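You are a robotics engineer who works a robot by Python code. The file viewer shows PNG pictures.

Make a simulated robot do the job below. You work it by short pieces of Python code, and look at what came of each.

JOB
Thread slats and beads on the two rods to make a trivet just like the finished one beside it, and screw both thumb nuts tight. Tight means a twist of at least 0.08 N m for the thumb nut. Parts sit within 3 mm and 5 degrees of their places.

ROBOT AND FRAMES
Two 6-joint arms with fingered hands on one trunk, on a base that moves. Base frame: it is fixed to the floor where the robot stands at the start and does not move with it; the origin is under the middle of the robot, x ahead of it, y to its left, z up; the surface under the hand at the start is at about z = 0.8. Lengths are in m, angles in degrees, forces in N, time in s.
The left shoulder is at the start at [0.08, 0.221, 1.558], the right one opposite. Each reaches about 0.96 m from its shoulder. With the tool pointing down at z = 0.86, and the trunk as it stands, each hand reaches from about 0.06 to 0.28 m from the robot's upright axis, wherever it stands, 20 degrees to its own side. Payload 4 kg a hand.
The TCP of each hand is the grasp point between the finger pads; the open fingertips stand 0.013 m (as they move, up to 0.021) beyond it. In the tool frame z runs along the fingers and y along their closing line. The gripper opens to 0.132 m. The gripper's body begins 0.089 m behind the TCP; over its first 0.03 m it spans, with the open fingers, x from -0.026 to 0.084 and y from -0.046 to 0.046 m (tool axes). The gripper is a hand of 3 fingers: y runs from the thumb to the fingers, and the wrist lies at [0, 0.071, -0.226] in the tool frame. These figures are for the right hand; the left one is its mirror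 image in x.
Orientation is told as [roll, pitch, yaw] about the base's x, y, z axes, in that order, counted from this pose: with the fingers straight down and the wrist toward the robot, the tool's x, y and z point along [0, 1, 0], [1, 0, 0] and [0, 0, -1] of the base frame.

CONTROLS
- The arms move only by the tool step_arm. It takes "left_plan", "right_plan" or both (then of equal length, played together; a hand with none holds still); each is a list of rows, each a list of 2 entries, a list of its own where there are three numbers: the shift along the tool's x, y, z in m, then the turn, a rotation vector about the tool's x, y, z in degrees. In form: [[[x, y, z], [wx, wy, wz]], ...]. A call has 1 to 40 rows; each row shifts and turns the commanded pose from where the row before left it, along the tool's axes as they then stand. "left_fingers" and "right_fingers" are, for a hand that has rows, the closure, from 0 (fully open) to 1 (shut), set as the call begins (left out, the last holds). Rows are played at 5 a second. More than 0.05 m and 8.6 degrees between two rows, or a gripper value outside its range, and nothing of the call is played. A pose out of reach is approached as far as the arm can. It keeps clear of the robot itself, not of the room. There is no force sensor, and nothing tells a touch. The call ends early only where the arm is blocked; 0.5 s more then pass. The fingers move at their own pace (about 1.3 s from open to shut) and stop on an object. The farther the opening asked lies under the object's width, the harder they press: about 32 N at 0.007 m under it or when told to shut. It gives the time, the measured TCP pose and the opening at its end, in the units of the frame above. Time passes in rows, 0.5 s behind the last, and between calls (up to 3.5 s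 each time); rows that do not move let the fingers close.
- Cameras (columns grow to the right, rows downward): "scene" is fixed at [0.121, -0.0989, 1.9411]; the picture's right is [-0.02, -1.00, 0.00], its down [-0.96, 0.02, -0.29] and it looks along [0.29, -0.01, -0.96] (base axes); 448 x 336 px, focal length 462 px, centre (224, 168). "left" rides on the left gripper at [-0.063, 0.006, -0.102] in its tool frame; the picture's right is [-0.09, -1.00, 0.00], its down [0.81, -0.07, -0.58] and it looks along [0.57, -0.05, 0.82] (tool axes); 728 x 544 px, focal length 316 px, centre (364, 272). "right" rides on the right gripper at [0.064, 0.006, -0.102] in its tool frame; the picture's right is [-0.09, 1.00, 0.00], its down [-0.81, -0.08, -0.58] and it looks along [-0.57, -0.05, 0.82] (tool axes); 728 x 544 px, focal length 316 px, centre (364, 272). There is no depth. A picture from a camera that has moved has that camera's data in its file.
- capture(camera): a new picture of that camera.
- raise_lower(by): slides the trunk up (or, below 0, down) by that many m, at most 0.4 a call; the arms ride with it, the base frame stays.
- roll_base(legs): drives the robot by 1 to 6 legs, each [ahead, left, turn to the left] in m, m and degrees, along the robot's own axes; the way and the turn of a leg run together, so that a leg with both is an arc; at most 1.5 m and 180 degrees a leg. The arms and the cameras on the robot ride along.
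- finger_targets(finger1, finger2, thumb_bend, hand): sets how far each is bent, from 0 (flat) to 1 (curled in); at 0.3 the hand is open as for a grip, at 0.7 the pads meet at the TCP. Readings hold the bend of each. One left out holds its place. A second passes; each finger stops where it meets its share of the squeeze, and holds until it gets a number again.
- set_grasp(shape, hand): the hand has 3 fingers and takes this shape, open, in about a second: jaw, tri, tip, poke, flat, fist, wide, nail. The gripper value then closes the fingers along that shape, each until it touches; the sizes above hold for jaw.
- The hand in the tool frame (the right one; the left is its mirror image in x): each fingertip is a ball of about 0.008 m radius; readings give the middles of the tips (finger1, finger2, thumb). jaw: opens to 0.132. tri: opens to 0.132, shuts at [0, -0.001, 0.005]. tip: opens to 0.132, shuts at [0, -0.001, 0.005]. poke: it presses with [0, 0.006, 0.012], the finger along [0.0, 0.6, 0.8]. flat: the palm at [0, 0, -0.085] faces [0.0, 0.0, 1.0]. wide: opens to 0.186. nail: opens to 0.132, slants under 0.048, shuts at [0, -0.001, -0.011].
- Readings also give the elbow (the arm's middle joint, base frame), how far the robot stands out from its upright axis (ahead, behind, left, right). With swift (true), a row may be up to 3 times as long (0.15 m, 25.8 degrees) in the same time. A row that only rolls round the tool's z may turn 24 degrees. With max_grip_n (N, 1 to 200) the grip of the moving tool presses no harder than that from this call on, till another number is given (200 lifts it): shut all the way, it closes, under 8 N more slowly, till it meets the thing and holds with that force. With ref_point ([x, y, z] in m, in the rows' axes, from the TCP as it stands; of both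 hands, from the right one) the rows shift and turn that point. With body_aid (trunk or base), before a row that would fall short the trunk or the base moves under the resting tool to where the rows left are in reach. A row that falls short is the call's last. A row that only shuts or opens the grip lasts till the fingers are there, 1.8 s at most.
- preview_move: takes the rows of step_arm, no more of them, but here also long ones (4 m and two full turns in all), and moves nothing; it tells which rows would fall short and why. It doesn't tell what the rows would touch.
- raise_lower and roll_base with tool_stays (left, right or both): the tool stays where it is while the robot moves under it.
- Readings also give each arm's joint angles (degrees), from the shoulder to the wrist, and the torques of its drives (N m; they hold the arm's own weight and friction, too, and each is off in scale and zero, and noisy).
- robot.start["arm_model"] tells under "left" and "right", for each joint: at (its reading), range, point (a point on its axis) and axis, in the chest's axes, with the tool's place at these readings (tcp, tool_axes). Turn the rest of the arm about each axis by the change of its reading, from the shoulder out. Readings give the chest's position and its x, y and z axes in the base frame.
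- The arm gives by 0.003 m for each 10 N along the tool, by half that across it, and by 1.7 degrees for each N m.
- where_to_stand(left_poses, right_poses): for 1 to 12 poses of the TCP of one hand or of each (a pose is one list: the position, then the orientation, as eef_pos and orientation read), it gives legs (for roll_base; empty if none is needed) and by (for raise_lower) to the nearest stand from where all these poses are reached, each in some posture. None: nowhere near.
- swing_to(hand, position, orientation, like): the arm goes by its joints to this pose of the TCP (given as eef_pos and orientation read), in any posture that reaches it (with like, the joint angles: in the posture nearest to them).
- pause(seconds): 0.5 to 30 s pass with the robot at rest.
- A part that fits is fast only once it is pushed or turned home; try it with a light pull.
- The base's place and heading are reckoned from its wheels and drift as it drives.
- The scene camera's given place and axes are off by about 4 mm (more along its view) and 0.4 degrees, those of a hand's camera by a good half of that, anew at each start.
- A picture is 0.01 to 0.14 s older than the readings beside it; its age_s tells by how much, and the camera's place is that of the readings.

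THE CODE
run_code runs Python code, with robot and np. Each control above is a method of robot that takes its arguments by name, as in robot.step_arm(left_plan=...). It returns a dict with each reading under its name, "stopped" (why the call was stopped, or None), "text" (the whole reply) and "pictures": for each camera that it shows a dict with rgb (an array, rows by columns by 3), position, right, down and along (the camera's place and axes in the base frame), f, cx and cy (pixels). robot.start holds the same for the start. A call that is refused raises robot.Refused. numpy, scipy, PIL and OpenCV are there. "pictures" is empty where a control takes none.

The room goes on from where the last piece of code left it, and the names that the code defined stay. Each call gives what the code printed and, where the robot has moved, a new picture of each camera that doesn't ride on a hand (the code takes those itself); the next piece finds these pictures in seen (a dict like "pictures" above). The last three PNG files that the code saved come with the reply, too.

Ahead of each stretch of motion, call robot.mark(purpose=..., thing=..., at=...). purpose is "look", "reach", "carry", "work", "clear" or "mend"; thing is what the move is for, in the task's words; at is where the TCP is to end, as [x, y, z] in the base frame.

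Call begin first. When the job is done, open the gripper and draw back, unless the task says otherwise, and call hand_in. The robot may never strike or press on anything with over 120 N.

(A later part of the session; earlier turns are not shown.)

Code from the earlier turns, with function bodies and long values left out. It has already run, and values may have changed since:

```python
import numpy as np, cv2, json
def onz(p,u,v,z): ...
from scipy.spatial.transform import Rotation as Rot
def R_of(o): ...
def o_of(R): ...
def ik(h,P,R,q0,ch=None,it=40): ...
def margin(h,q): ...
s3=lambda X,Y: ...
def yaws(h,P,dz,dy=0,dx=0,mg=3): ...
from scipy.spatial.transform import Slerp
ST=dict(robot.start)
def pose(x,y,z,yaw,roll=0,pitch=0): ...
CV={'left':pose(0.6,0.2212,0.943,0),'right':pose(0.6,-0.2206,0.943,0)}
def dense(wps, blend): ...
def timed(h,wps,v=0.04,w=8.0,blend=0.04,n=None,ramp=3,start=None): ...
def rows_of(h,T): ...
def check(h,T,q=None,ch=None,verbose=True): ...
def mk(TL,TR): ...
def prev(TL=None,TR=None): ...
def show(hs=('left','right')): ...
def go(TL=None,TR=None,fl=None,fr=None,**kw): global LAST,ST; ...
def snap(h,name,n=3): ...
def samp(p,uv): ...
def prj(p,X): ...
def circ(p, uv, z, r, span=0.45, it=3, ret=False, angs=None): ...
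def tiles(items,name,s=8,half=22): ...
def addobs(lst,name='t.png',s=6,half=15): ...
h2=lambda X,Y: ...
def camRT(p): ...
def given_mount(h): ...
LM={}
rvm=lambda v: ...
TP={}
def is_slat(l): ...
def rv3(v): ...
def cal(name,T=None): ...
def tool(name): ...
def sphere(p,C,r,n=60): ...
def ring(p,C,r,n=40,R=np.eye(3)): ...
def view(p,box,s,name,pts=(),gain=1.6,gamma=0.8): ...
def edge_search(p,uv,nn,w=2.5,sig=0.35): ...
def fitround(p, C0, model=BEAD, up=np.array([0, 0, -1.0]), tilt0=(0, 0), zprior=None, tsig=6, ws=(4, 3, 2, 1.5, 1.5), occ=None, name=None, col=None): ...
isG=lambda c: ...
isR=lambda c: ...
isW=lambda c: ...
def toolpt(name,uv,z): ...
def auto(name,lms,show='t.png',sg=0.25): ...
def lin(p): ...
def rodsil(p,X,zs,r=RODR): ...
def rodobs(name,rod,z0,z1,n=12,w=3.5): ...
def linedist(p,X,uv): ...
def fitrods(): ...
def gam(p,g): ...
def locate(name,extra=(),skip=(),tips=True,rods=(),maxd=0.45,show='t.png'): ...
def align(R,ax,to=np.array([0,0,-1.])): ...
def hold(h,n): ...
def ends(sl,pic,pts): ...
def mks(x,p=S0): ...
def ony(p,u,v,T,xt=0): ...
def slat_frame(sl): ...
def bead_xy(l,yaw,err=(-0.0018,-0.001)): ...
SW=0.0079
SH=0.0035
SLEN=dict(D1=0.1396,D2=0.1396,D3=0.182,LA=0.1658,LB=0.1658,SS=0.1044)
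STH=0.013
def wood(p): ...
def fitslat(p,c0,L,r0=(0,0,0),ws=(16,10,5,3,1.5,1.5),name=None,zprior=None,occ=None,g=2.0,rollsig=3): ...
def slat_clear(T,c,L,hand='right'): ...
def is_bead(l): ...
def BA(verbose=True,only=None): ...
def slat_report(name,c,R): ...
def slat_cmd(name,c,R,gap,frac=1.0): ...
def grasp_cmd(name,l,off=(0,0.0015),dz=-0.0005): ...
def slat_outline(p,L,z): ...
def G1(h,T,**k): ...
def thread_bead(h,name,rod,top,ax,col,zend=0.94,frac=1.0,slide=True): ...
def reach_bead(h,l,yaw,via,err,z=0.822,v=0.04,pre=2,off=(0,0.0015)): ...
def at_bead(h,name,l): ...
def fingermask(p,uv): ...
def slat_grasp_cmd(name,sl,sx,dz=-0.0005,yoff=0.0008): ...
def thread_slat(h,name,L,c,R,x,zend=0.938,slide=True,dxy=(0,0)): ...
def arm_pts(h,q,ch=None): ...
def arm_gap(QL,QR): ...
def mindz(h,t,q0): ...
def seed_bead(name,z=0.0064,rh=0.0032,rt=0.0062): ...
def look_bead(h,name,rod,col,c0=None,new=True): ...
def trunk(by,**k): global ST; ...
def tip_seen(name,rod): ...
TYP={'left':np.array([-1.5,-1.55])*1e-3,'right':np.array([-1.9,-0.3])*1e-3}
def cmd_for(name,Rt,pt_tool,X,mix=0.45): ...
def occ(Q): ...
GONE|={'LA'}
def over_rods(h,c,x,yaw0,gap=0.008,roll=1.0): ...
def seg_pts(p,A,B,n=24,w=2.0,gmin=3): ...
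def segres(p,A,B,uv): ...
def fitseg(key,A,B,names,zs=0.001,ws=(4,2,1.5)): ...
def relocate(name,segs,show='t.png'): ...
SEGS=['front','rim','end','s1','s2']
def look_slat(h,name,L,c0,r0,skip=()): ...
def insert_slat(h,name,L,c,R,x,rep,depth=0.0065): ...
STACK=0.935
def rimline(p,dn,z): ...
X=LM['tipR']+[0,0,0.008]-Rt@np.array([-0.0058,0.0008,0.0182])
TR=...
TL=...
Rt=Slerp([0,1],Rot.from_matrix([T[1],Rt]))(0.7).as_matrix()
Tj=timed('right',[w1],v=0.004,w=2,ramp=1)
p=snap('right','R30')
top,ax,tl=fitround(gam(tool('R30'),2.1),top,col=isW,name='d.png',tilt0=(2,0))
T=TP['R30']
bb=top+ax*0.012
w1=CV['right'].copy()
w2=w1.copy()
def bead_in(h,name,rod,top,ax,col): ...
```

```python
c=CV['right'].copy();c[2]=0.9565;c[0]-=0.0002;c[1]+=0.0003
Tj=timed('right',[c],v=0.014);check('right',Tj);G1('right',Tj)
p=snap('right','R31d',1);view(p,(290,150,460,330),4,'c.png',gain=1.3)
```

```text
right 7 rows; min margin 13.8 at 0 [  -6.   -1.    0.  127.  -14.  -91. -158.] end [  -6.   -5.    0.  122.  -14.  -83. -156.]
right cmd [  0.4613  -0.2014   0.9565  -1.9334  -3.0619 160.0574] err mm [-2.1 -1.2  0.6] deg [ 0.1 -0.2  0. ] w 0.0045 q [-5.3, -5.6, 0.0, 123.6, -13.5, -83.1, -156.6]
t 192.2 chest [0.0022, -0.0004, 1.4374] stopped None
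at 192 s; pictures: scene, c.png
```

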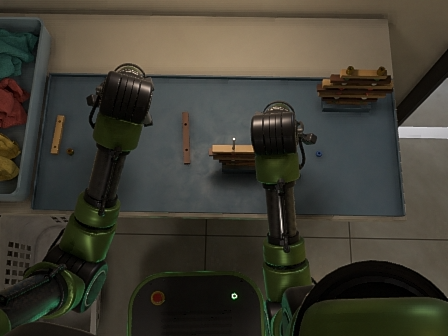

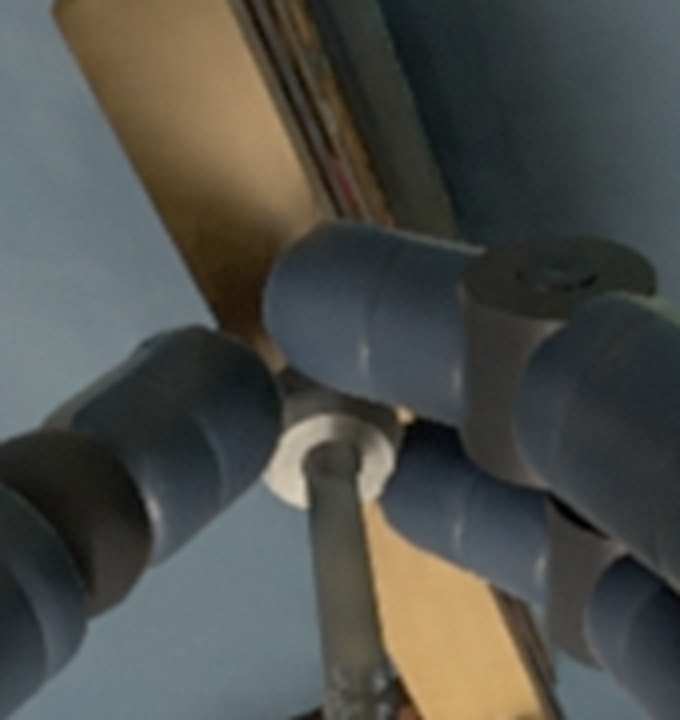

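```python
c=CV['right'].copy();ux=R_of(c[3:])[:,0]
w1=c.copy();w1[2]+=0.02;w1[:2]+=ux[:2]*0.006
w2=c.copy();w2[2]+=0.04;w2[:2]+=ux[:2]*0.05
TR=np.r_[hold('right',3),timed('right',[w1,w2,pose(0.455,-0.37,0.985,135)],v=0.035,blend=[0.012,0.03])]
Rt=R_of([0.6,-1,-172]);X=LM['tipL']+[0,0,0.008]-Rt@np.array([-0.00096,0.00175,0.0178]);X[:2]-=TYP['left'];print(X)
TL=np.r_[hold('left',6),timed('left',[pose(0.485,-0.06,1.045,-171,0.4,-0.7),pose(X[0],X[1],1.043,-172,0.6,-1),pose(*X,-172,0.6,-1)],v=0.035,blend=[0.04,0.015])]
QL=check('left',TL);QR=check('right',TR);print(arm_gap(QL,QR));print(TR.round(4));print(TL.round(3))
```

```text
[ 0.4669 -0.1263  1.0215]
left 15 rows; min margin 16.5 at 12 [ -46.   21.    0.  104.  -31.  -98. -138.] end [ -48.   21.    0.  101.  -31.  -96. -135.]
right 11 rows; min margin 9.0 at 6 [   6.   -4.    0.  129.  -11.  -88. -163.] end [  17.   -1.    0.  123.  -18.  -86. -156.]
[0.256 0.256 0.256 0.256 0.266 0.291 0.308 0.313 0.306 0.288 0.263 0.231 0.203 0.188 0.186]
[[  0.4613  -0.2014   0.9565  -1.9334  -3.0619 160.0574]
 [  0.4613  -0.2014   0.9565  -1.9334  -3.0619 160.0574]
 [  0.4613  -0.2014   0.9565  -1.9334  -3.0619 160.0574]
 [  0.4603  -0.2041   0.966   -1.9334  -3.0619 160.0574]
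 [  0.456   -0.2158   0.9807  -1.9334  -3.0619 160.0574]
 [  0.4478  -0.2422   0.9917  -1.8828  -2.9817 159.4009]
 [  0.4467  -0.2765   0.9938  -1.4847  -2.3512 154.2416]
 [  0.4497  -0.311    0.9906  -0.9378  -1.4852 147.1544]
 [  0.4524  -0.3405   0.9878  -0.4689  -0.7426 141.0772]
 [  0.4541  -0.3602   0.9859  -0.1563  -0.2475 137.0257]
 [  0.455   -0.37     0.985    0.       0.     135.    ]]
[[   0.52     0.07     1.02     0.       0.    -168.   ]
 [   0.52     0.07     1.02     0.       0.    -168.   ]
 [   0.52     0.07     1.02     0.       0.    -168.   ]
 [   0.52     0.07     1.02     0.       0.    -168.   ]
 [   0.52     0.07     1.02     0.       0.    -168.   ]
 [   0.52     0.07     1.02     0.       0.    -168.   ]
 [   0.517    0.061    1.022    0.029   -0.05  -168.216]
 [   0.512    0.042    1.025    0.086   -0.151 -168.647]
 [   0.505    0.014    1.031    0.172   -0.302 -169.294]
 [   0.496   -0.019    1.037    0.273   -0.478 -170.048]
 [   0.487   -0.052    1.042    0.374   -0.65  -170.764]
 [   0.478   -0.085    1.044    0.475   -0.812 -171.369]
 [   0.47    -0.113    1.043    0.561   -0.941 -171.803]
 [   0.467   -0.126    1.031    0.599   -0.999 -171.997]
 [   0.467   -0.126    1.022    0.6     -1.    -172.   ]]
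at 192 s; pictures: none, as the robot has not moved
```

```python
robot.mark(purpose='clear',thing='white bead',at=[0.455,-0.37,0.985])
go(TL[:6],TR[:6],fr=0.74) if False else None
go(TL,TR,fr=0.74)
robot.mark(purpose='carry',thing='white bead',at=[0.467,-0.126,0.957])
top,ax=look_bead('left','L29','tipL',isW,c0=np.array([-0.00066,0.0022,0.0058]))
T=relocate('L29',SEGS,show=None);bb=top+ax*0.012;print('bottom - tip',(T[0]+T[1]@bb-LM['tipL'])*1e3,'axis',T[1]@ax)
p=snap('right','R32');view(p,(0,0,728,544),1,'b.png',gain=1.3)
```

```text
left cmd [   0.4669   -0.1263    1.0215    0.6      -1.     -172.    ] err mm [-2.2 -0.3  0.4] deg [-0.2 -0.   0. ] w 0.0049 q [-48.1, 20.0, 0.0, 102.4, -31.3, -96.3, -134.5]
right cmd [  0.455  -0.37    0.985   0.      0.    135.   ] err mm [-2.1 -2.2  1.2] deg [ 0.   0.3 -0.1] w 0.034 q [17.3, -1.5, 0.0, 123.9, -17.6, -86.1, -156.9]
t 197.7 chest [0.0029, -0.0013, 1.4363] stopped None
L29 tipL width 5.41 off [-0.1 -0.   0.  -0.1 -0.2 -0.2 -0.2]
L29 ['tipR'] max res 0.3 d [ 0.1 -0.2  0.2 -0.2  0.1  0.2] sd [0.13 0.4  0.38] true-cmd [-2.11 -0.58  0.92] [-0.21 -0.01  0.04]
top [-0.62  1.66  5.9 ] tilt [ 0.4 -0.4] bottom [-0.71  1.58 17.9 ] med 0.6 n 184
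bottom - tip [-0.4074  0.6768  8.8115] axis [-0.01   -0.0086 -0.9999]
L29 relocated {'front': (12, 0.18), 'rim': (17, -0.08), 'end': (24, 0.13), 's1': (24, 0.29), 's2': (18, 0.33)} sd [0.1  0.19 0.19] true-cmd [-2.   -0.86  0.55] [-0.21 -0.04 -0.01]
bottom - tip [-0.2857  0.3936  8.4455] axis [-0.0095 -0.0084 -0.9999]
at 198 s; pictures: scene, a.png, d.png, b.png
```

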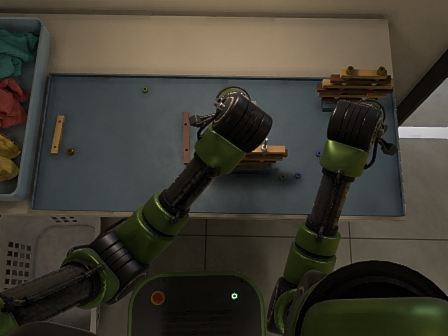

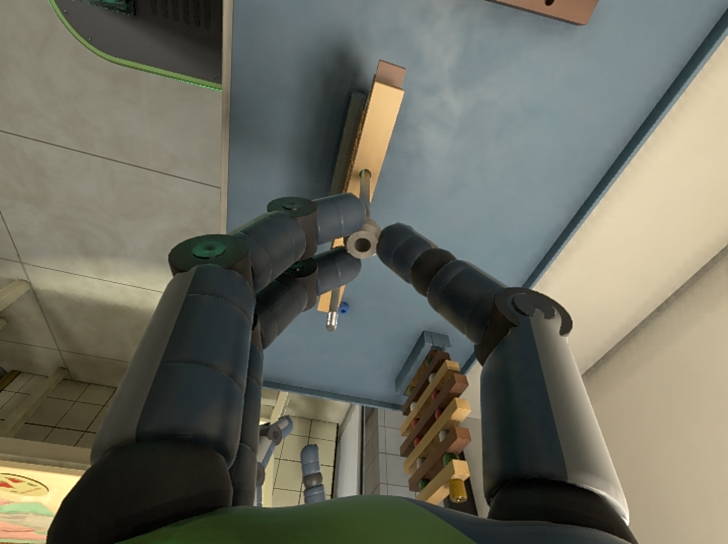

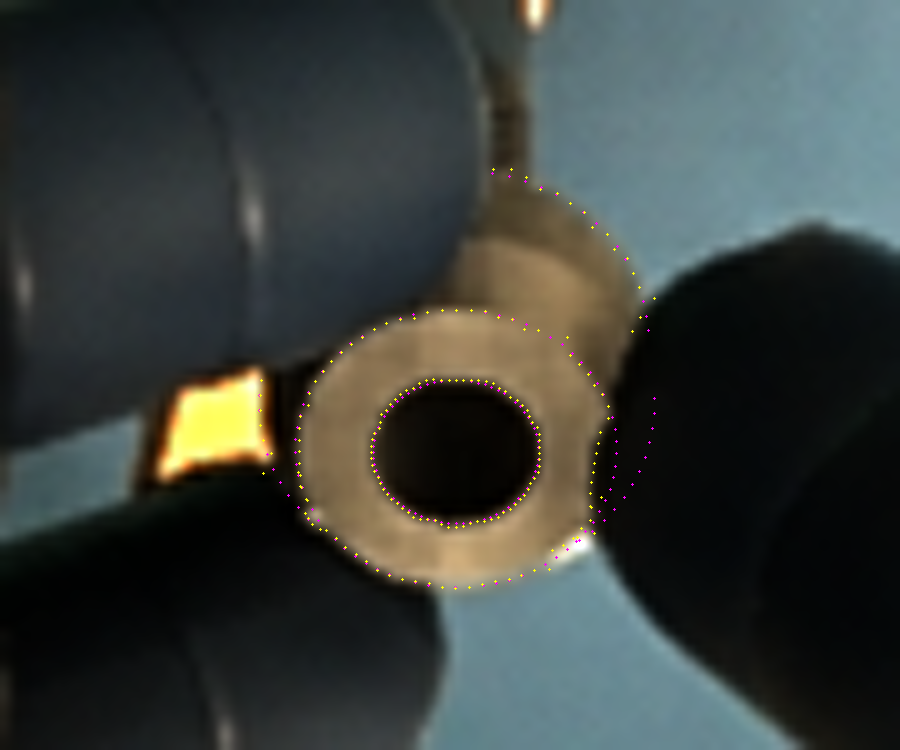

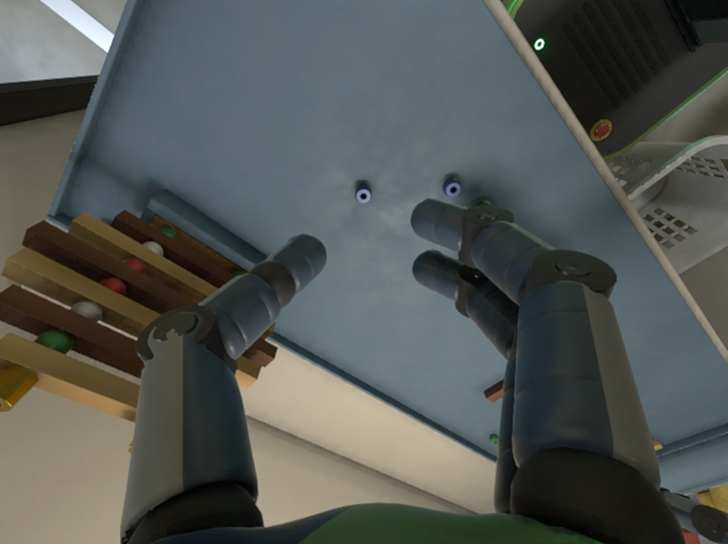

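```python
def thread_bead2(h,name,rod,top,ax,col,zend,frac=0.7,mix=0.3):
    T=TP[name];bb=top+ax*0.012
    Rt=align(T[1],ax);Rt=Slerp([0,1],Rot.from_matrix([T[1],Rt]))(frac).as_matrix()
    gap=(T[0]+T[1]@bb-LM[rod])[2]
    w1=cmd_for(name,Rt,bb,LM[rod]+[0,0,min(0.003,gap-0.001)],mix);w2=cmd_for(name,Rt,bb,LM[rod]+[0,0,-0.0065],mix)
    G1(h,np.r_[timed(h,[w1],v=0.004,w=2,ramp=1),timed(h,[w2],v=0.0025,ramp=0.6,start=w1)])
    if not bead_in(h,name+'i',rod,top,ax,col): print('CHECK');return False
    c=CV[h].copy();c[2]=zend;G1(h,timed(h,[c],v=0.014))
    p=snap(h,name+'d',1);view(p,(290,150,460,330),4,'c.png',gain=1.3);return True
print(thread_bead2('left','L29','tipL',top,ax,isW,0.9565))
```

```text
left cmd [   0.467    -0.1266    1.0066    0.3175   -0.5759 -171.9977] err mm [-1.7 -0.3  1.9] deg [-0.1 -0.1 -0.1] w 0.0049 q [-48.5, 19.1, 0.0, 101.1, -32.0, -94.5, -133.3]
t 199.5 chest [0.0029, -0.0013, 1.4363] stopped None
L29i ['B2', 'tipR'] max res 0.9 d [-0.1  0.   0.   1.5  1.3 -0.9] sd [0.19 0.4  0.35] true-cmd [-2.04 -0.3   1.2 ] [-0.   -0.01 -0.09]
L29i relocated {'front': (11, -0.02), 'rim': (15, -0.04), 'end': (24, -0.05), 's1': (9, 0.03), 's2': (21, 0.11)} sd [0.12 0.18 0.16] true-cmd [-1.99 -0.54  0.98] [-0.01  0.05 -0.06]
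top [-0.42  1.66  6.24] tilt [0.5 0.1] bottom [-0.39  1.56 18.23] med 0.73 n 185
bottom-tip [-0.1112  0.2817 -6.3926] shift px [-0.0366  0.0178] turn 0.5591684320783532
left cmd [   0.467    -0.1266    0.9565    0.3175   -0.5759 -171.9977] err mm [-1.2 -0.5  0.9] deg [-0.1 -0.1 -0.1] w 0.0045 q [-48.4, 16.6, 0.0, 95.9, -31.9, -88.0, -129.3]
t 201.3 chest [0.0028, -0.0013, 1.4363] stopped None
True
at 201 s; pictures: scene, b.png, c.png
```

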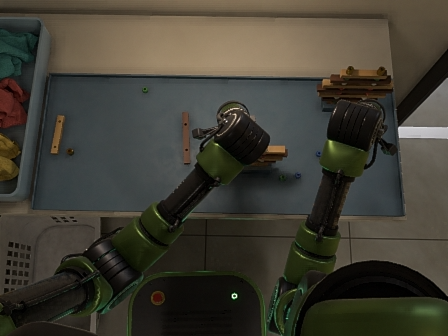

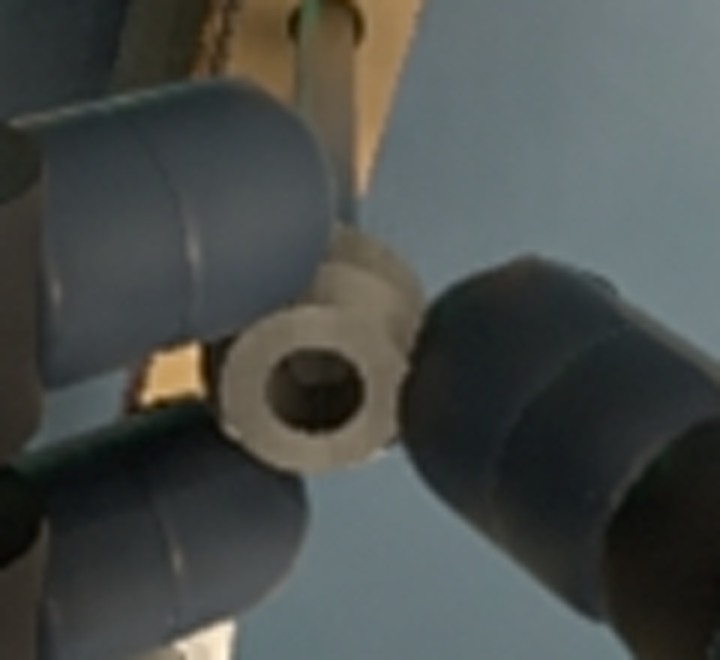

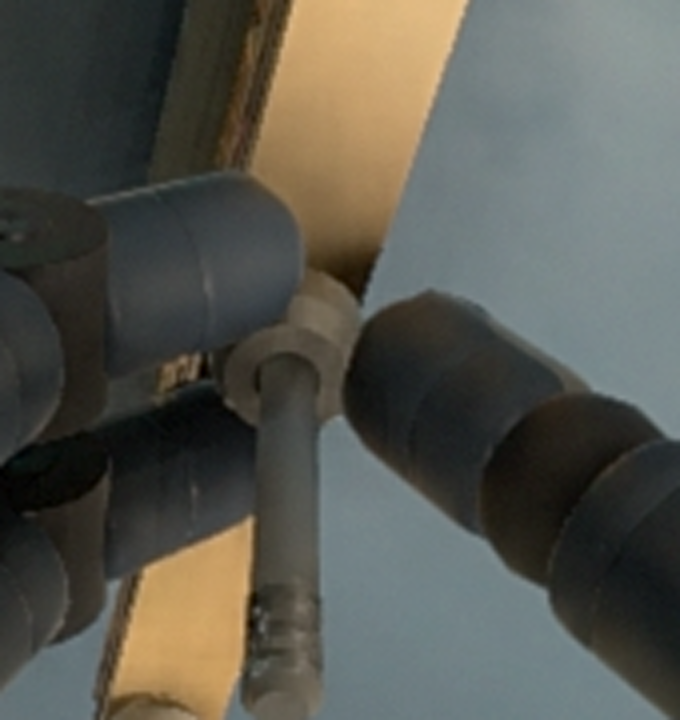

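```python
print(SW,STH,SH)
RC=(LM['tipL']+LM['tipR'])/2;UR=LM['tipL']-LM['tipR'];UR[2]=0;UR/=np.linalg.norm(UR);VR=np.array([UR[1],-UR[0],0])
LEV=[(0.805,0.822,0.062,0.0225),(0.822,0.835,0.0522,SW),(0.847,0.860,0.0698,SW),(0.872,0.885,0.083,SW),(0.897,0.910,0.091,SW),(0.922,0.935,0.083,SW)]
def d_stack(P):
    d=P-RC;a=np.abs(d@UR);b=np.abs(d@VR);out=[]
    for z0,z1,hl,hw in LEV:
        out.append(np.linalg.norm(np.maximum(0,np.c_[a-hl,b-hw,np.maximum(z0-P[:,2],P[:,2]-z1)]),axis=1))
    for r in('tipL','tipR'): out.append(np.hypot(np.maximum(0,np.linalg.norm(P[:,:2]-LM[r][:2],axis=1)-0.003),np.maximum(0,P[:,2]-0.996)))
    return np.min(out,0)
def box(x0,x1,y0,y1,z0,z1,s=0.004):
    g=lambda a,b:np.linspace(a,b,int((b-a)/s)+2);return np.array(np.meshgrid(g(x0,x1),g(y0,y1),g(z0,z1))).reshape(3,-1).T
def hand_pts(h,op=0.034):
    sg=1 if h=='right' else -1;P=[];r=[]
    b=box(-0.028,0.028,-0.046,0.046,-0.138,-0.089);P.append(b);r.append(np.zeros(len(b)))
    b=box(0.028,0.084,-0.025,0.03,-0.135,-0.089,0.008)*[sg,1,1];P.append(b);r.append(np.zeros(len(b)))
    for x,s in((0.012,1),(-0.012,1),(0,-1)):
        W=np.array([[x,s*(op/2+0.008),0.007],[x,s*(op/2+0.033),-0.04],[x,s*0.033,-0.089]]);L=np.r_[np.linspace(W[0],W[1],15),np.linspace(W[1],W[2],15)];P.append(L);r.append(np.r_[np.linspace(0.009,0.012,15),np.full(15,0.012)])
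    L=np.linspace([0,0,-0.14],[0,0.071,-0.226],12);P.append(L);r.append(np.linspace(0.04,0.055,12))
    return np.concatenate(P),np.concatenate(r)
def clear(h,T,f=d_stack,op=0.034):
    P,r=hand_pts(h,op);out=[]
    for t in np.atleast_2d(T):
        d=f(t[:3]+np.r_[TYP[h],0.001]+P@R_of(t[3:]).T)-r;out.append(d.min())
    return (np.array(out)*1e3).round(1)
def tilted(yaw,ry=0,rx=0):
    o=o_of(R_of([0,0,yaw])@rv3(np.radians([rx,ry,0])));o[2]+=360*np.round((yaw-o[2])/360);return o
for yaw in (115,120,127,135):
  for tl in (0,5,7):
    o=tilted(yaw,-tl);X=LM['G4']*[1,1,0]+[0,0,0.811]-R_of(o)@[0,0.0015,0.0132];X[:2]-=TYP['right'];t=np.r_[X,o]
    dB=lambda P:np.linalg.norm(P-(LM['B1']-[0,0,0.006]),axis=1)-0.008
    q=ik('right',t[:3],R_of(o),np.array(ST['right_joint angles']),np.array(ST['chest position']))
    print(yaw,tl,t.round(4),clear('right',t,op=0.026),clear('right',t,dB,op=0.026),q.round(0),round(margin('right',q)))
m,u=slat_frame('D1');print(m,np.degrees(np.arctan2(u[1],u[0])))
```

```text
0.0079 0.013 0.0035
115 0 [  0.4269  -0.2529   0.8242   0.       0.     115.    ] [0.] [3.6] [  -6.   -9.    0.  104.  -38.  -82. -108.] 33
115 5 [  0.4259  -0.2534   0.8241  -5.       0.     115.    ] [2.9] [3.2] [  -5.  -12.    0.  106.  -37.  -77. -105.] 38
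115 7 [  0.4255  -0.2536   0.8241  -7.       0.     115.    ] [3.1] [3.] [  -4.  -13.    0.  107.  -36.  -75. -105.] 40
120 0 [  0.427   -0.2528   0.8242   0.       0.     120.    ] [0.] [4.9] [  -6.  -10.    0.  105.  -37.  -78. -112.] 37
120 5 [  0.426   -0.2534   0.8241  -5.       0.     120.    ] [4.5] [4.4] [  -4.  -13.    0.  107.  -35.  -73. -110.] 40
120 7 [  0.4257  -0.2536   0.8241  -7.       0.     120.    ] [4.8] [4.2] [  -3.  -14.    0.  108.  -34.  -71. -110.] 39
127 0 [  0.4272  -0.2527   0.8242   0.       0.     127.    ] [0.] [7.] [  -5.  -11.    0.  106.  -35.  -74. -118.] 41
127 5 [  0.4263  -0.2534   0.8241  -5.       0.     127.    ] [6.3] [6.5] [  -3.  -14.    0.  108.  -32.  -69. -117.] 39
127 7 [  0.4259  -0.2537   0.8241  -7.      -0.     127.    ] [7.4] [6.3] [  -2.  -15.    0.  108.  -31.  -67. -117.] 39
135 0 [  0.4274  -0.2526   0.8242   0.       0.     135.    ] [-0.] [9.7] [  -4.  -12.    0.  107.  -31.  -69. -126.] 40
135 5 [  0.4265  -0.2534   0.8241  -5.       0.     135.    ] [5.] [9.2] [  -1.  -15.    0.  108.  -28.  -64. -127.] 39
135 7 [  0.4262  -0.2537   0.8241  -7.       0.     135.    ] [7.4] [9.] [   0.  -16.    0.  109.  -26.  -62. -127.] 38
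[ 0.537  -0.0101  0.8176] 1.8298210176855203
at 201 s; pictures: none, as the robot has not moved
```

```python
o=tilted(131,-6);X=LM['G4']*[1,1,0]+[0,0,0.811]-R_of(o)@[0,0.0015,0.0132];X[:2]-=[-0.002,-0.001];g4=np.r_[X,o];g4[2]=0.8232
az=-R_of(o)[:,2];print(g4,az)
up=lambda d:np.r_[g4[:3]+az*d,o]
TR=np.r_[hold('right',7),timed('right',[pose(0.41,-0.285,0.92,132,-5),up(0.05),up(0.004)],v=0.03,blend=[0.05,0.02]),[g4]]
c=CV['left'].copy();ux=-R_of(c[3:])[:,0]
w1=c.copy();w1[2]+=0.018;w1[:2]+=ux[:2]*0.007
w2=c.copy();w2[2]+=0.032;w2[:2]+=ux[:2]*0.05;w2[5]+=2
yw=-88.2;X=m-R_of([0,0,yw])@[-0.022,0.0008,0];X[:2]-=TYP['left'];print(X)
TL=np.r_[hold('left',3),timed('left',[w1,w2,pose(0.53,-0.01,0.97,-135),pose(X[0],X[1],0.875,yw),pose(X[0],X[1],0.826,yw)],v=0.04,blend=[0.012,0.025,0.05,0.03]),[pose(X[0],X[1],0.822,yw)]]
QL=check('left',TL);QR=check('right',TR);print(arm_gap(QL,QR));print(clear('left',TL));print(clear('right',TR,op=0.029));print(TL.round(3));print(TR.round(3))
```

```text
[  0.4263  -0.2529   0.8232  -6.      -0.     131.    ] [-0.0789 -0.0686  0.9945]
[ 0.5605 -0.0071  0.8176]
left 19 rows; min margin 4.8 at 14 [ -32.   29.    0.   65.  -38. -110.  -72.] end [ -31.   34.    0.   46.  -33. -102.  -57.]
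right 18 rows; min margin 15.8 at 0 [  17.   -1.    0.  123.  -18.  -86. -156.] end [  -1.  -15.    0.  108.  -29.  -65. -122.]
[0.176 0.176 0.176 0.18  0.197 0.223 0.235 0.242 0.242 0.238 0.235 0.233 0.227 0.22  0.222 0.226 0.225 0.224 0.223]
[11.1 11.1 11.1 12.6 12.6 27.6 32.9 32.  37.8 45.8 48.9 46.8 44.9 47.1 56.  42.5 35.2 31.2 30.7]
[101.3 101.3 101.3 101.3 101.3 101.3 101.3  94.1  80.2  61.4  45.6  35.1  33.3  24.9  13.3   7.8   7.3   5.9]
[[   0.467   -0.127    0.956    0.318   -0.576 -171.998]
 [   0.467   -0.127    0.956    0.318   -0.576 -171.998]
 [   0.467   -0.127    0.956    0.318   -0.576 -171.998]
 [   0.466   -0.122    0.967    0.318   -0.576 -171.982]
 [   0.464   -0.104    0.98     0.318   -0.576 -171.282]
 [   0.467   -0.074    0.986    0.287   -0.521 -166.815]
 [   0.482   -0.056    0.983    0.217   -0.393 -158.889]
 [   0.498   -0.041    0.978    0.145   -0.263 -150.962]
 [   0.512   -0.028    0.972    0.087   -0.158 -143.035]
 [   0.523   -0.019    0.963    0.046   -0.084 -135.108]
 [   0.532   -0.013    0.951    0.019   -0.035 -127.18 ]
 [   0.54    -0.01     0.937    0.004   -0.008 -119.252]
 [   0.545   -0.009    0.922    0.       0.    -111.325]
 [   0.551   -0.008    0.906    0.       0.    -103.397]
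 [   0.556   -0.008    0.887    0.       0.     -95.469]
 [   0.56    -0.007    0.86     0.       0.     -89.086]
 [   0.56    -0.007    0.837    0.       0.     -88.2  ]
 [   0.56    -0.007    0.826    0.       0.     -88.2  ]
 [   0.56    -0.007    0.822    0.       0.     -88.2  ]]
[[  0.455  -0.37    0.985   0.      0.    135.   ]
 [  0.455  -0.37    0.985   0.      0.    135.   ]
 [  0.455  -0.37    0.985   0.      0.    135.   ]
 [  0.455  -0.37    0.985   0.      0.    135.   ]
 [  0.455  -0.37    0.985   0.      0.    135.   ]
 [  0.455  -0.37    0.985   0.      0.    135.   ]
 [  0.455  -0.37    0.985   0.      0.    135.   ]
 [  0.452  -0.364   0.98   -0.356   0.    134.787]
 [  0.445  -0.352   0.971  -1.067   0.    134.36 ]
 [  0.436  -0.334   0.957  -2.134   0.    133.72 ]
 [  0.425  -0.313   0.941  -3.372  -0.    132.974]
 [  0.417  -0.292   0.922  -4.517  -0.    132.245]
 [  0.415  -0.273   0.901  -5.4    -0.    131.593]
 [  0.421  -0.26    0.876  -5.872  -0.    131.128]
 [  0.424  -0.255   0.852  -6.     -0.    131.   ]
 [  0.425  -0.254   0.835  -6.     -0.    131.   ]
 [  0.426  -0.253   0.827  -6.     -0.    131.   ]
 [  0.426  -0.253   0.823  -6.     -0.    131.   ]]
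at 201 s; pictures: none, as the robot has not moved
```

```python
r=robot.preview_move(**mk(TL,TR));print(r['text'])
if 'short' not in r['text'] or 'no row' in r['text'].lower() or 'none' in r['text'].lower():
    robot.mark(purpose='reach',thing='dark slat',at=[0.56,-0.007,0.822])
    go(TL,TR,fl=0.74,fr=0.78)
    STACK=0.935
    p=snap('left','L30');view(p,(0,0,728,544),1,'a.png',gain=1.4)
    p=snap('right','R33');view(p,(0,0,728,544),1,'b.png',gain=1.6);view(p,(310,180,430,290),6,'c.png',gain=1.8)
```

```text
every row is in reach
left fingertips at the last pose, as now bent (base frame): [[0.547, -0.017, 0.817], [0.571, -0.016, 0.817], [0.558, 0.004, 0.818]]
right fingertips at the last pose, as now bent (base frame): [[0.4, -0.244, 0.818], [0.417, -0.228, 0.82], [0.442, -0.275, 0.82]]
left cmd [  0.5605  -0.0071   0.822    0.       0.     -88.2   ] err mm [-1.4  0.8  1.2] deg [-0.1 -0.  -0.2] w 0.0329 q [-31.9, 32.1, 0.0, 49.0, -33.4, -103.4, -57.8]
right cmd [  0.4263  -0.2529   0.8232  -6.      -0.     131.    ] err mm [-1.8 -3.4  1.2] deg [-0.1  0.   0.1] w 0.0289 q [-0.9, -15.7, 0.0, 109.3, -29.2, -64.6, -122.3]
t 206.6 chest [0.0028, -0.0008, 1.4363] stopped None
at 207 s; pictures: scene, a.png, b.png, c.png
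```

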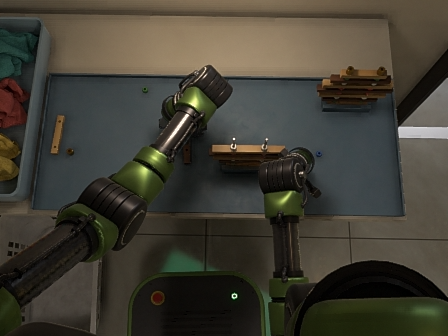

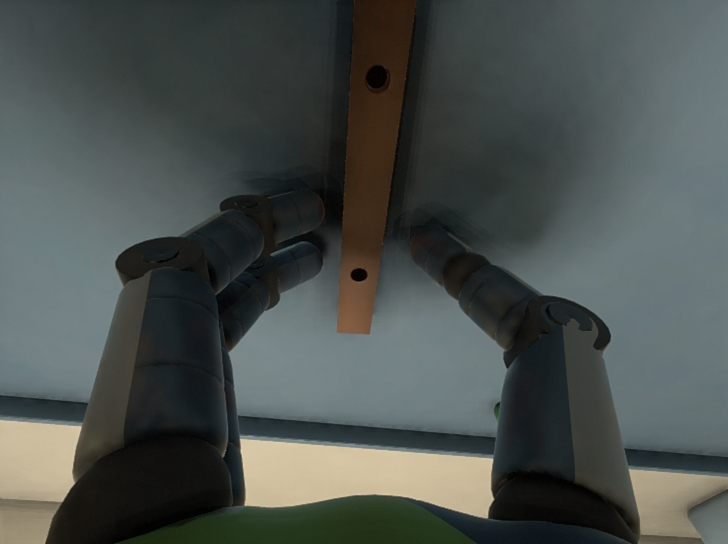

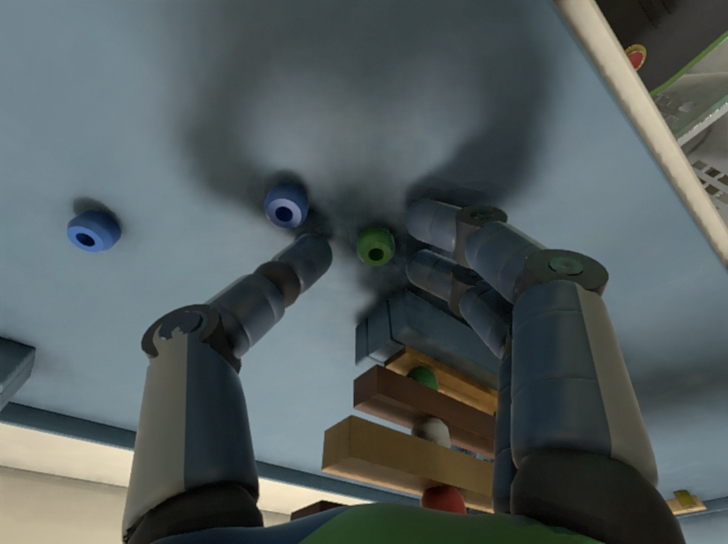

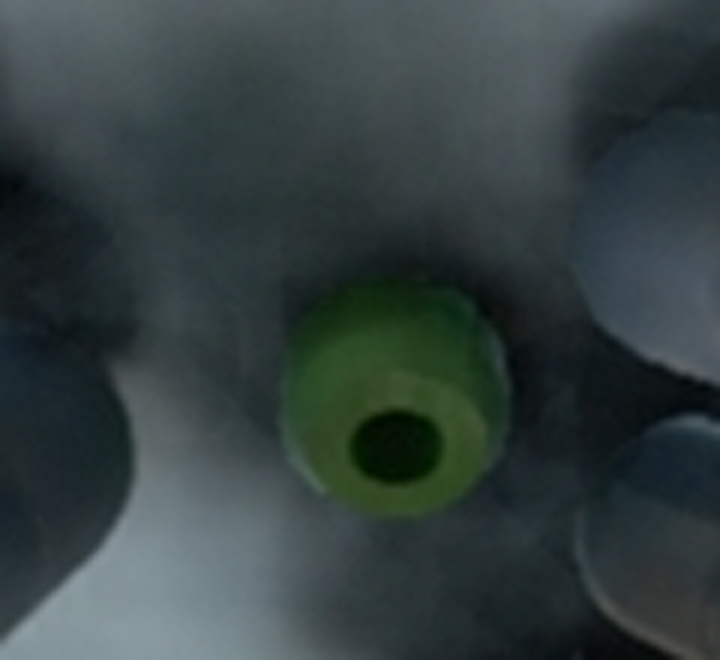

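```python
T=locate('R33',extra=('G4',),show=None)
uv=prj(cal('R33'),LM['G4']);c,r,e=circ(cal('R33'),uv,LM['G4'][2],0.0032);X=onz(cal('R33'),*c,LM['G4'][2]);d=T[1].T@(X-T[0]);print('bead top in tool',(d*1e3).round(2),'centre',(T[1].T@(X-[0,0,0.006]-T[0])*1e3).round(2),'TCP',T[0].round(4),'hole',2000*r)
T=locate('L30',extra=('D1a','D1b'),show=None);m,u=slat_frame('D1');print('slat in tool',(T[1].T@(m-T[0])*1e3).round(2),T[1].T@u,'TCP z',T[0][2])
print(slat_grasp_cmd('L30','D1',-0.022)-CV['left'])
```

```text
R33 ['G4', 'B1', 'B2'] max res 0.9 d [-0.6  0.   0.2 -0.6 -0.6  0.6] sd [0.11 0.06 0.15] true-cmd [-2.11 -2.86  1.29] [-0.13  0.    0.13]
bead top in tool [-1.86  2.84  7.91] centre [-1.25  2.85 13.88] TCP [ 0.4242 -0.2557  0.8245] hole 6.480612782139803
L30 ['D1b', 'D1a'] max res 1.8 d [ 0.3 -0.4 -0.9 -0.   0.2 -3.5] sd [0.06 0.12 0.18] true-cmd [-1.36 -0.14  0.16] [-0.03  0.06 -0.39]
slat in tool [-22.17   2.35   4.57] [ 1.     -0.0072 -0.001 ] TCP z 0.8221618989742844
[-0.0001 -0.0016  0.001   0.      0.      0.    ]
at 207 s; pictures: none, as the robot has not moved
```

```python
cR=CV['right'].copy();R=R_of(cR[3:]);cR[:3]+=R@[-0.0010,0.0011,0.0003];
cL=CV['left'].copy();cL[1]-=0.0014;cL[2]+=0.0004
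go(np.repeat(cL[None],7,0),np.repeat(cR[None],7,0),fl=1.0,fr=1.0,max_grip_n=6)
print({k:ST[k] for k in ST if 'bend' in k})
p=snap('right','R34');view(p,(310,180,430,290),6,'c.png',gain=1.8)
t,a,tl=fitround(gam(tool('R34'),2.1),seed_bead('R34',z=0.0075),col=isG,tilt0=(2,5),name='b.png')
p=snap('left','L31');cD,RD,xD=fitslat(tool('L31'),np.array([-0.022,0.001,0.0055]),SLEN['D1'],name='a.png')
```

```text
left cmd [  0.5605  -0.0085   0.8224   0.       0.     -88.2   ] err mm [-2.  -0.6  0.8] deg [-0.1 -0.  -0.2] w 0.0106 q [-32.0, 32.5, 0.0, 48.4, -33.4, -103.2, -57.6]
right cmd [  0.4264  -0.2514   0.823   -6.      -0.     131.    ] err mm [-0.2 -3.2  1.2] deg [-0.1  0.2  0.1] w 0.0047 q [-1.1, -15.6, 0.0, 109.2, -29.3, -64.9, -122.1]
t 208.3 chest [0.0018, -0.0009, 1.4372] stopped None
{'left_bend': [0.66, 0.66, 0.67], 'right_bend': [0.67, 0.71, 0.69]}
top [4.21 4.96 2.02] tilt [2.7 5.4] bottom [ 5.35  4.39 13.95] med 0.15 n 169
centre [-22.55   1.21   4.99] rot [ 2.15 -0.34 -1.28] holes [[12.44, 0.42, 5.18], [-57.55, 1.99, 4.8]] med 0.69 n [59 13 72]
at 208 s; pictures: scene, c.png, b.png, a.png
```

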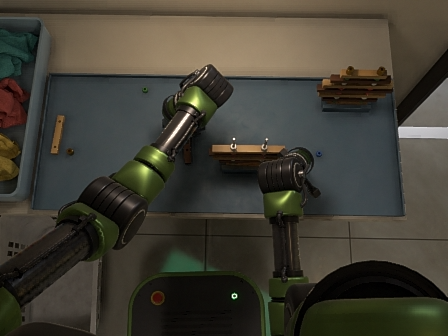

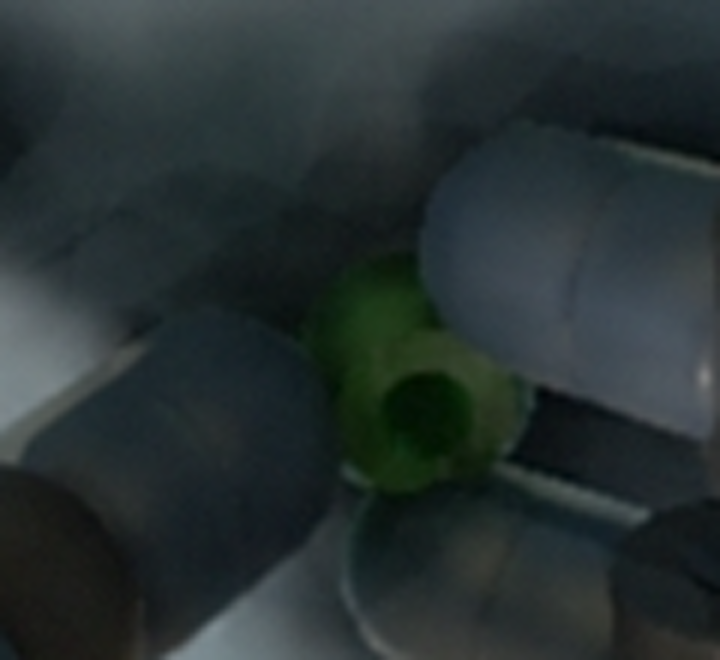

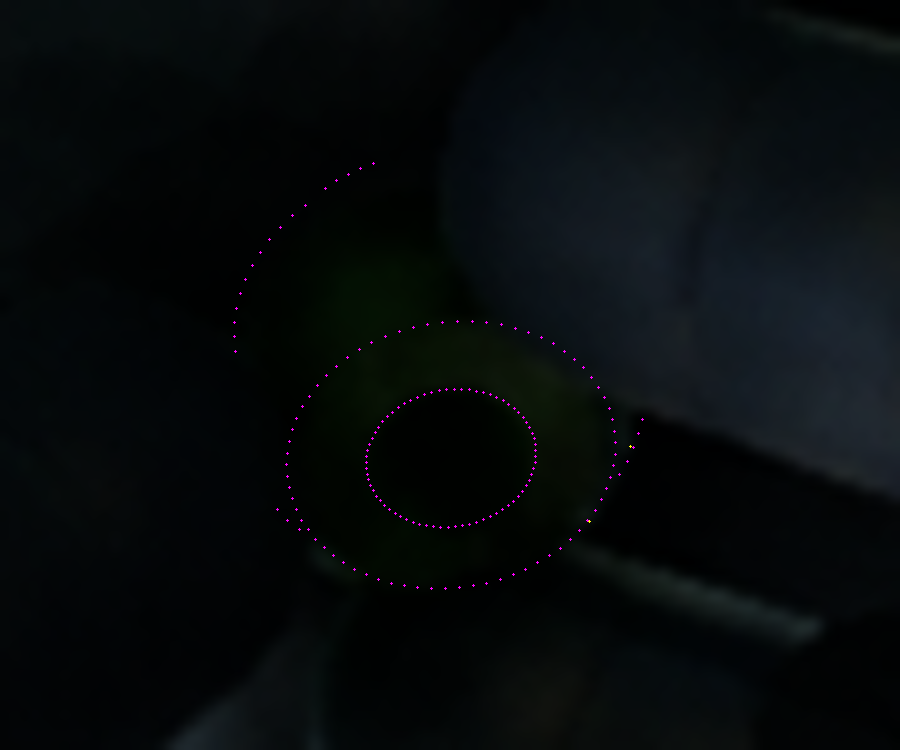

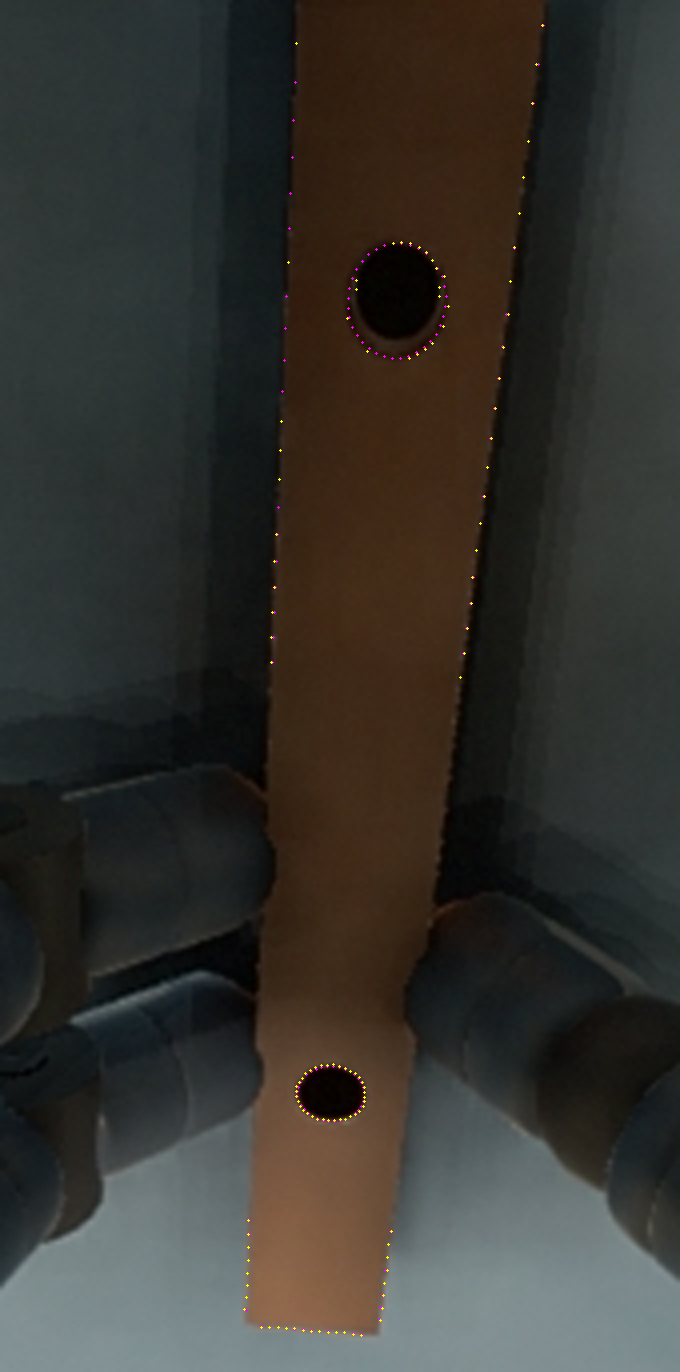

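```python
p=snap('right','R34',8)
def bright(p,g):
    q=dict(p);q['f32']=(p['f32']*g).clip(0,255);return q
pb=bright(tool('R34'),3.0)
for t0 in ((20,5),(28,0),(15,10)):
    c0=onz(tool('R34'),381.3,248.7,0.008)
    t,a,tl=fitround(gam(pb,1.3),c0,col=isG,tilt0=t0,name='b.png',tsig=15,zprior=(0.008,0.001),ws=(3,2,1.5,1.5))
view(p,(340,205,420,285),10,'c.png',gain=3.0)
print(ST['right_fingertips'])
```

```text
top [0.79 5.01 7.63] tilt [ 2.9 -1.2] bottom [ 0.54  4.4  19.61] med 0.81 n 180
top [0.82 5.   7.58] tilt [ 2.9 -1.2] bottom [ 0.57  4.4  19.56] med 0.8 n 180
top [0.59 5.03 8.01] tilt [ 1.6 -0.7] bottom [ 0.45  4.7  20.  ] med 0.83 n 181
[[0.0118, 0.0131, 0.0058], [-0.0125, 0.0052, 0.0044], [0.0003, -0.0084, 0.0036]]
at 208 s; pictures: b.png, c.png
```

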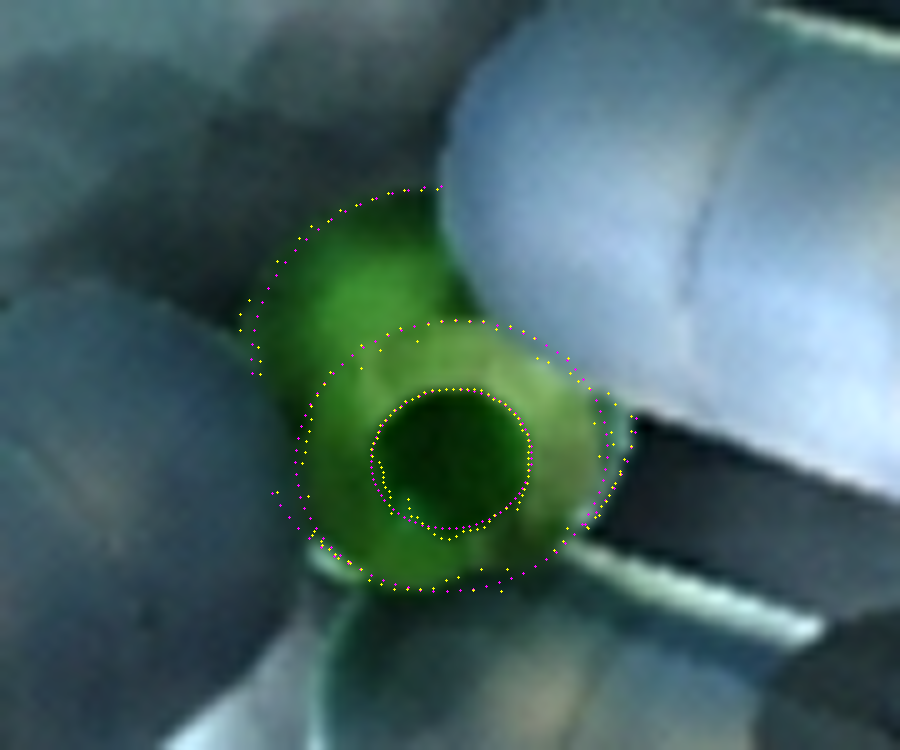

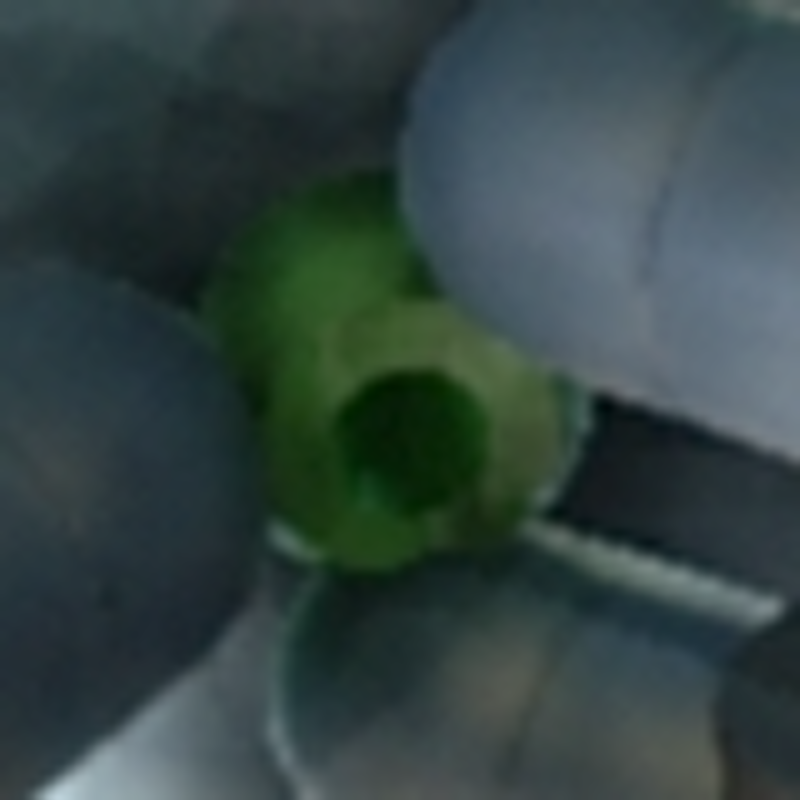

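```python
GONE|={'D1','G4'}
c=CV['right'].copy();az=-R_of(c[3:])[:,2];w=c.copy();w[:3]+=az*0.03+R_of(c[3:])[:,0]*0.003
TR=timed('right',[w],v=0.008,ramp=2)
c=CV['left'].copy();w=c.copy();w[2]=0.86
TL=timed('left',[w],v=0.012,ramp=2,n=len(TR))
print(clear('right',TR,op=0.005))
robot.mark(purpose='carry',thing='dark slat',at=[0.464,-0.184,1.022])
go(TL,TR)
p=snap('right','R35',6);pb=bright(tool('R35'),3.0)
t,a,tl=fitround(gam(pb,1.3),np.array([0.0007,0.005,0.0078]),col=isG,tilt0=(2,0),name='b.png',tsig=15,ws=(3,2,1.5,1.5))
view(p,(340,205,420,285),10,'c.png',gain=2.5)
print(ST['right_fingertips'])
p=snap('left','L32');cD,RD,xD=fitslat(tool('L32'),cD,SLEN['D1'],r0=xD[3:])
```

```text
[ 6.4  7.1  8.5 10.1 13.2 15.3]
left cmd [  0.5605  -0.0085   0.86     0.       0.     -88.2   ] err mm [-1.4 -0.7 -0.4] deg [-0.1 -0.  -0.2] w 0.0106 q [-32.0, 30.6, 0.0, 57.8, -34.6, -109.5, -62.0]
right cmd [  0.4218  -0.2554   0.8525  -6.      -0.     131.    ] err mm [-2.3 -2.7  0.6] deg [-0.1  0.  -0. ] w 0.0043 q [-0.3, -16.5, 0.0, 114.8, -28.0, -68.5, -125.3]
t 210.0 chest [0.002, -0.001, 1.4373] stopped None
top [-0.19  4.19  8.61] tilt [2.7 1.3] bottom [ 0.08  3.62 20.59] med 0.6 n 93
[[0.0114, 0.0135, 0.0051], [-0.0127, 0.008, 0.0052], [0.0001, -0.0107, 0.0037]]
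centre [-22.89   1.32   4.69] rot [ 2.27 -0.3  -1.41] holes [[12.1, 0.46, 4.85], [-57.88, 2.18, 4.52]] med 0.47 n [58 13 72]
at 210 s; pictures: scene, b.png, c.png
```

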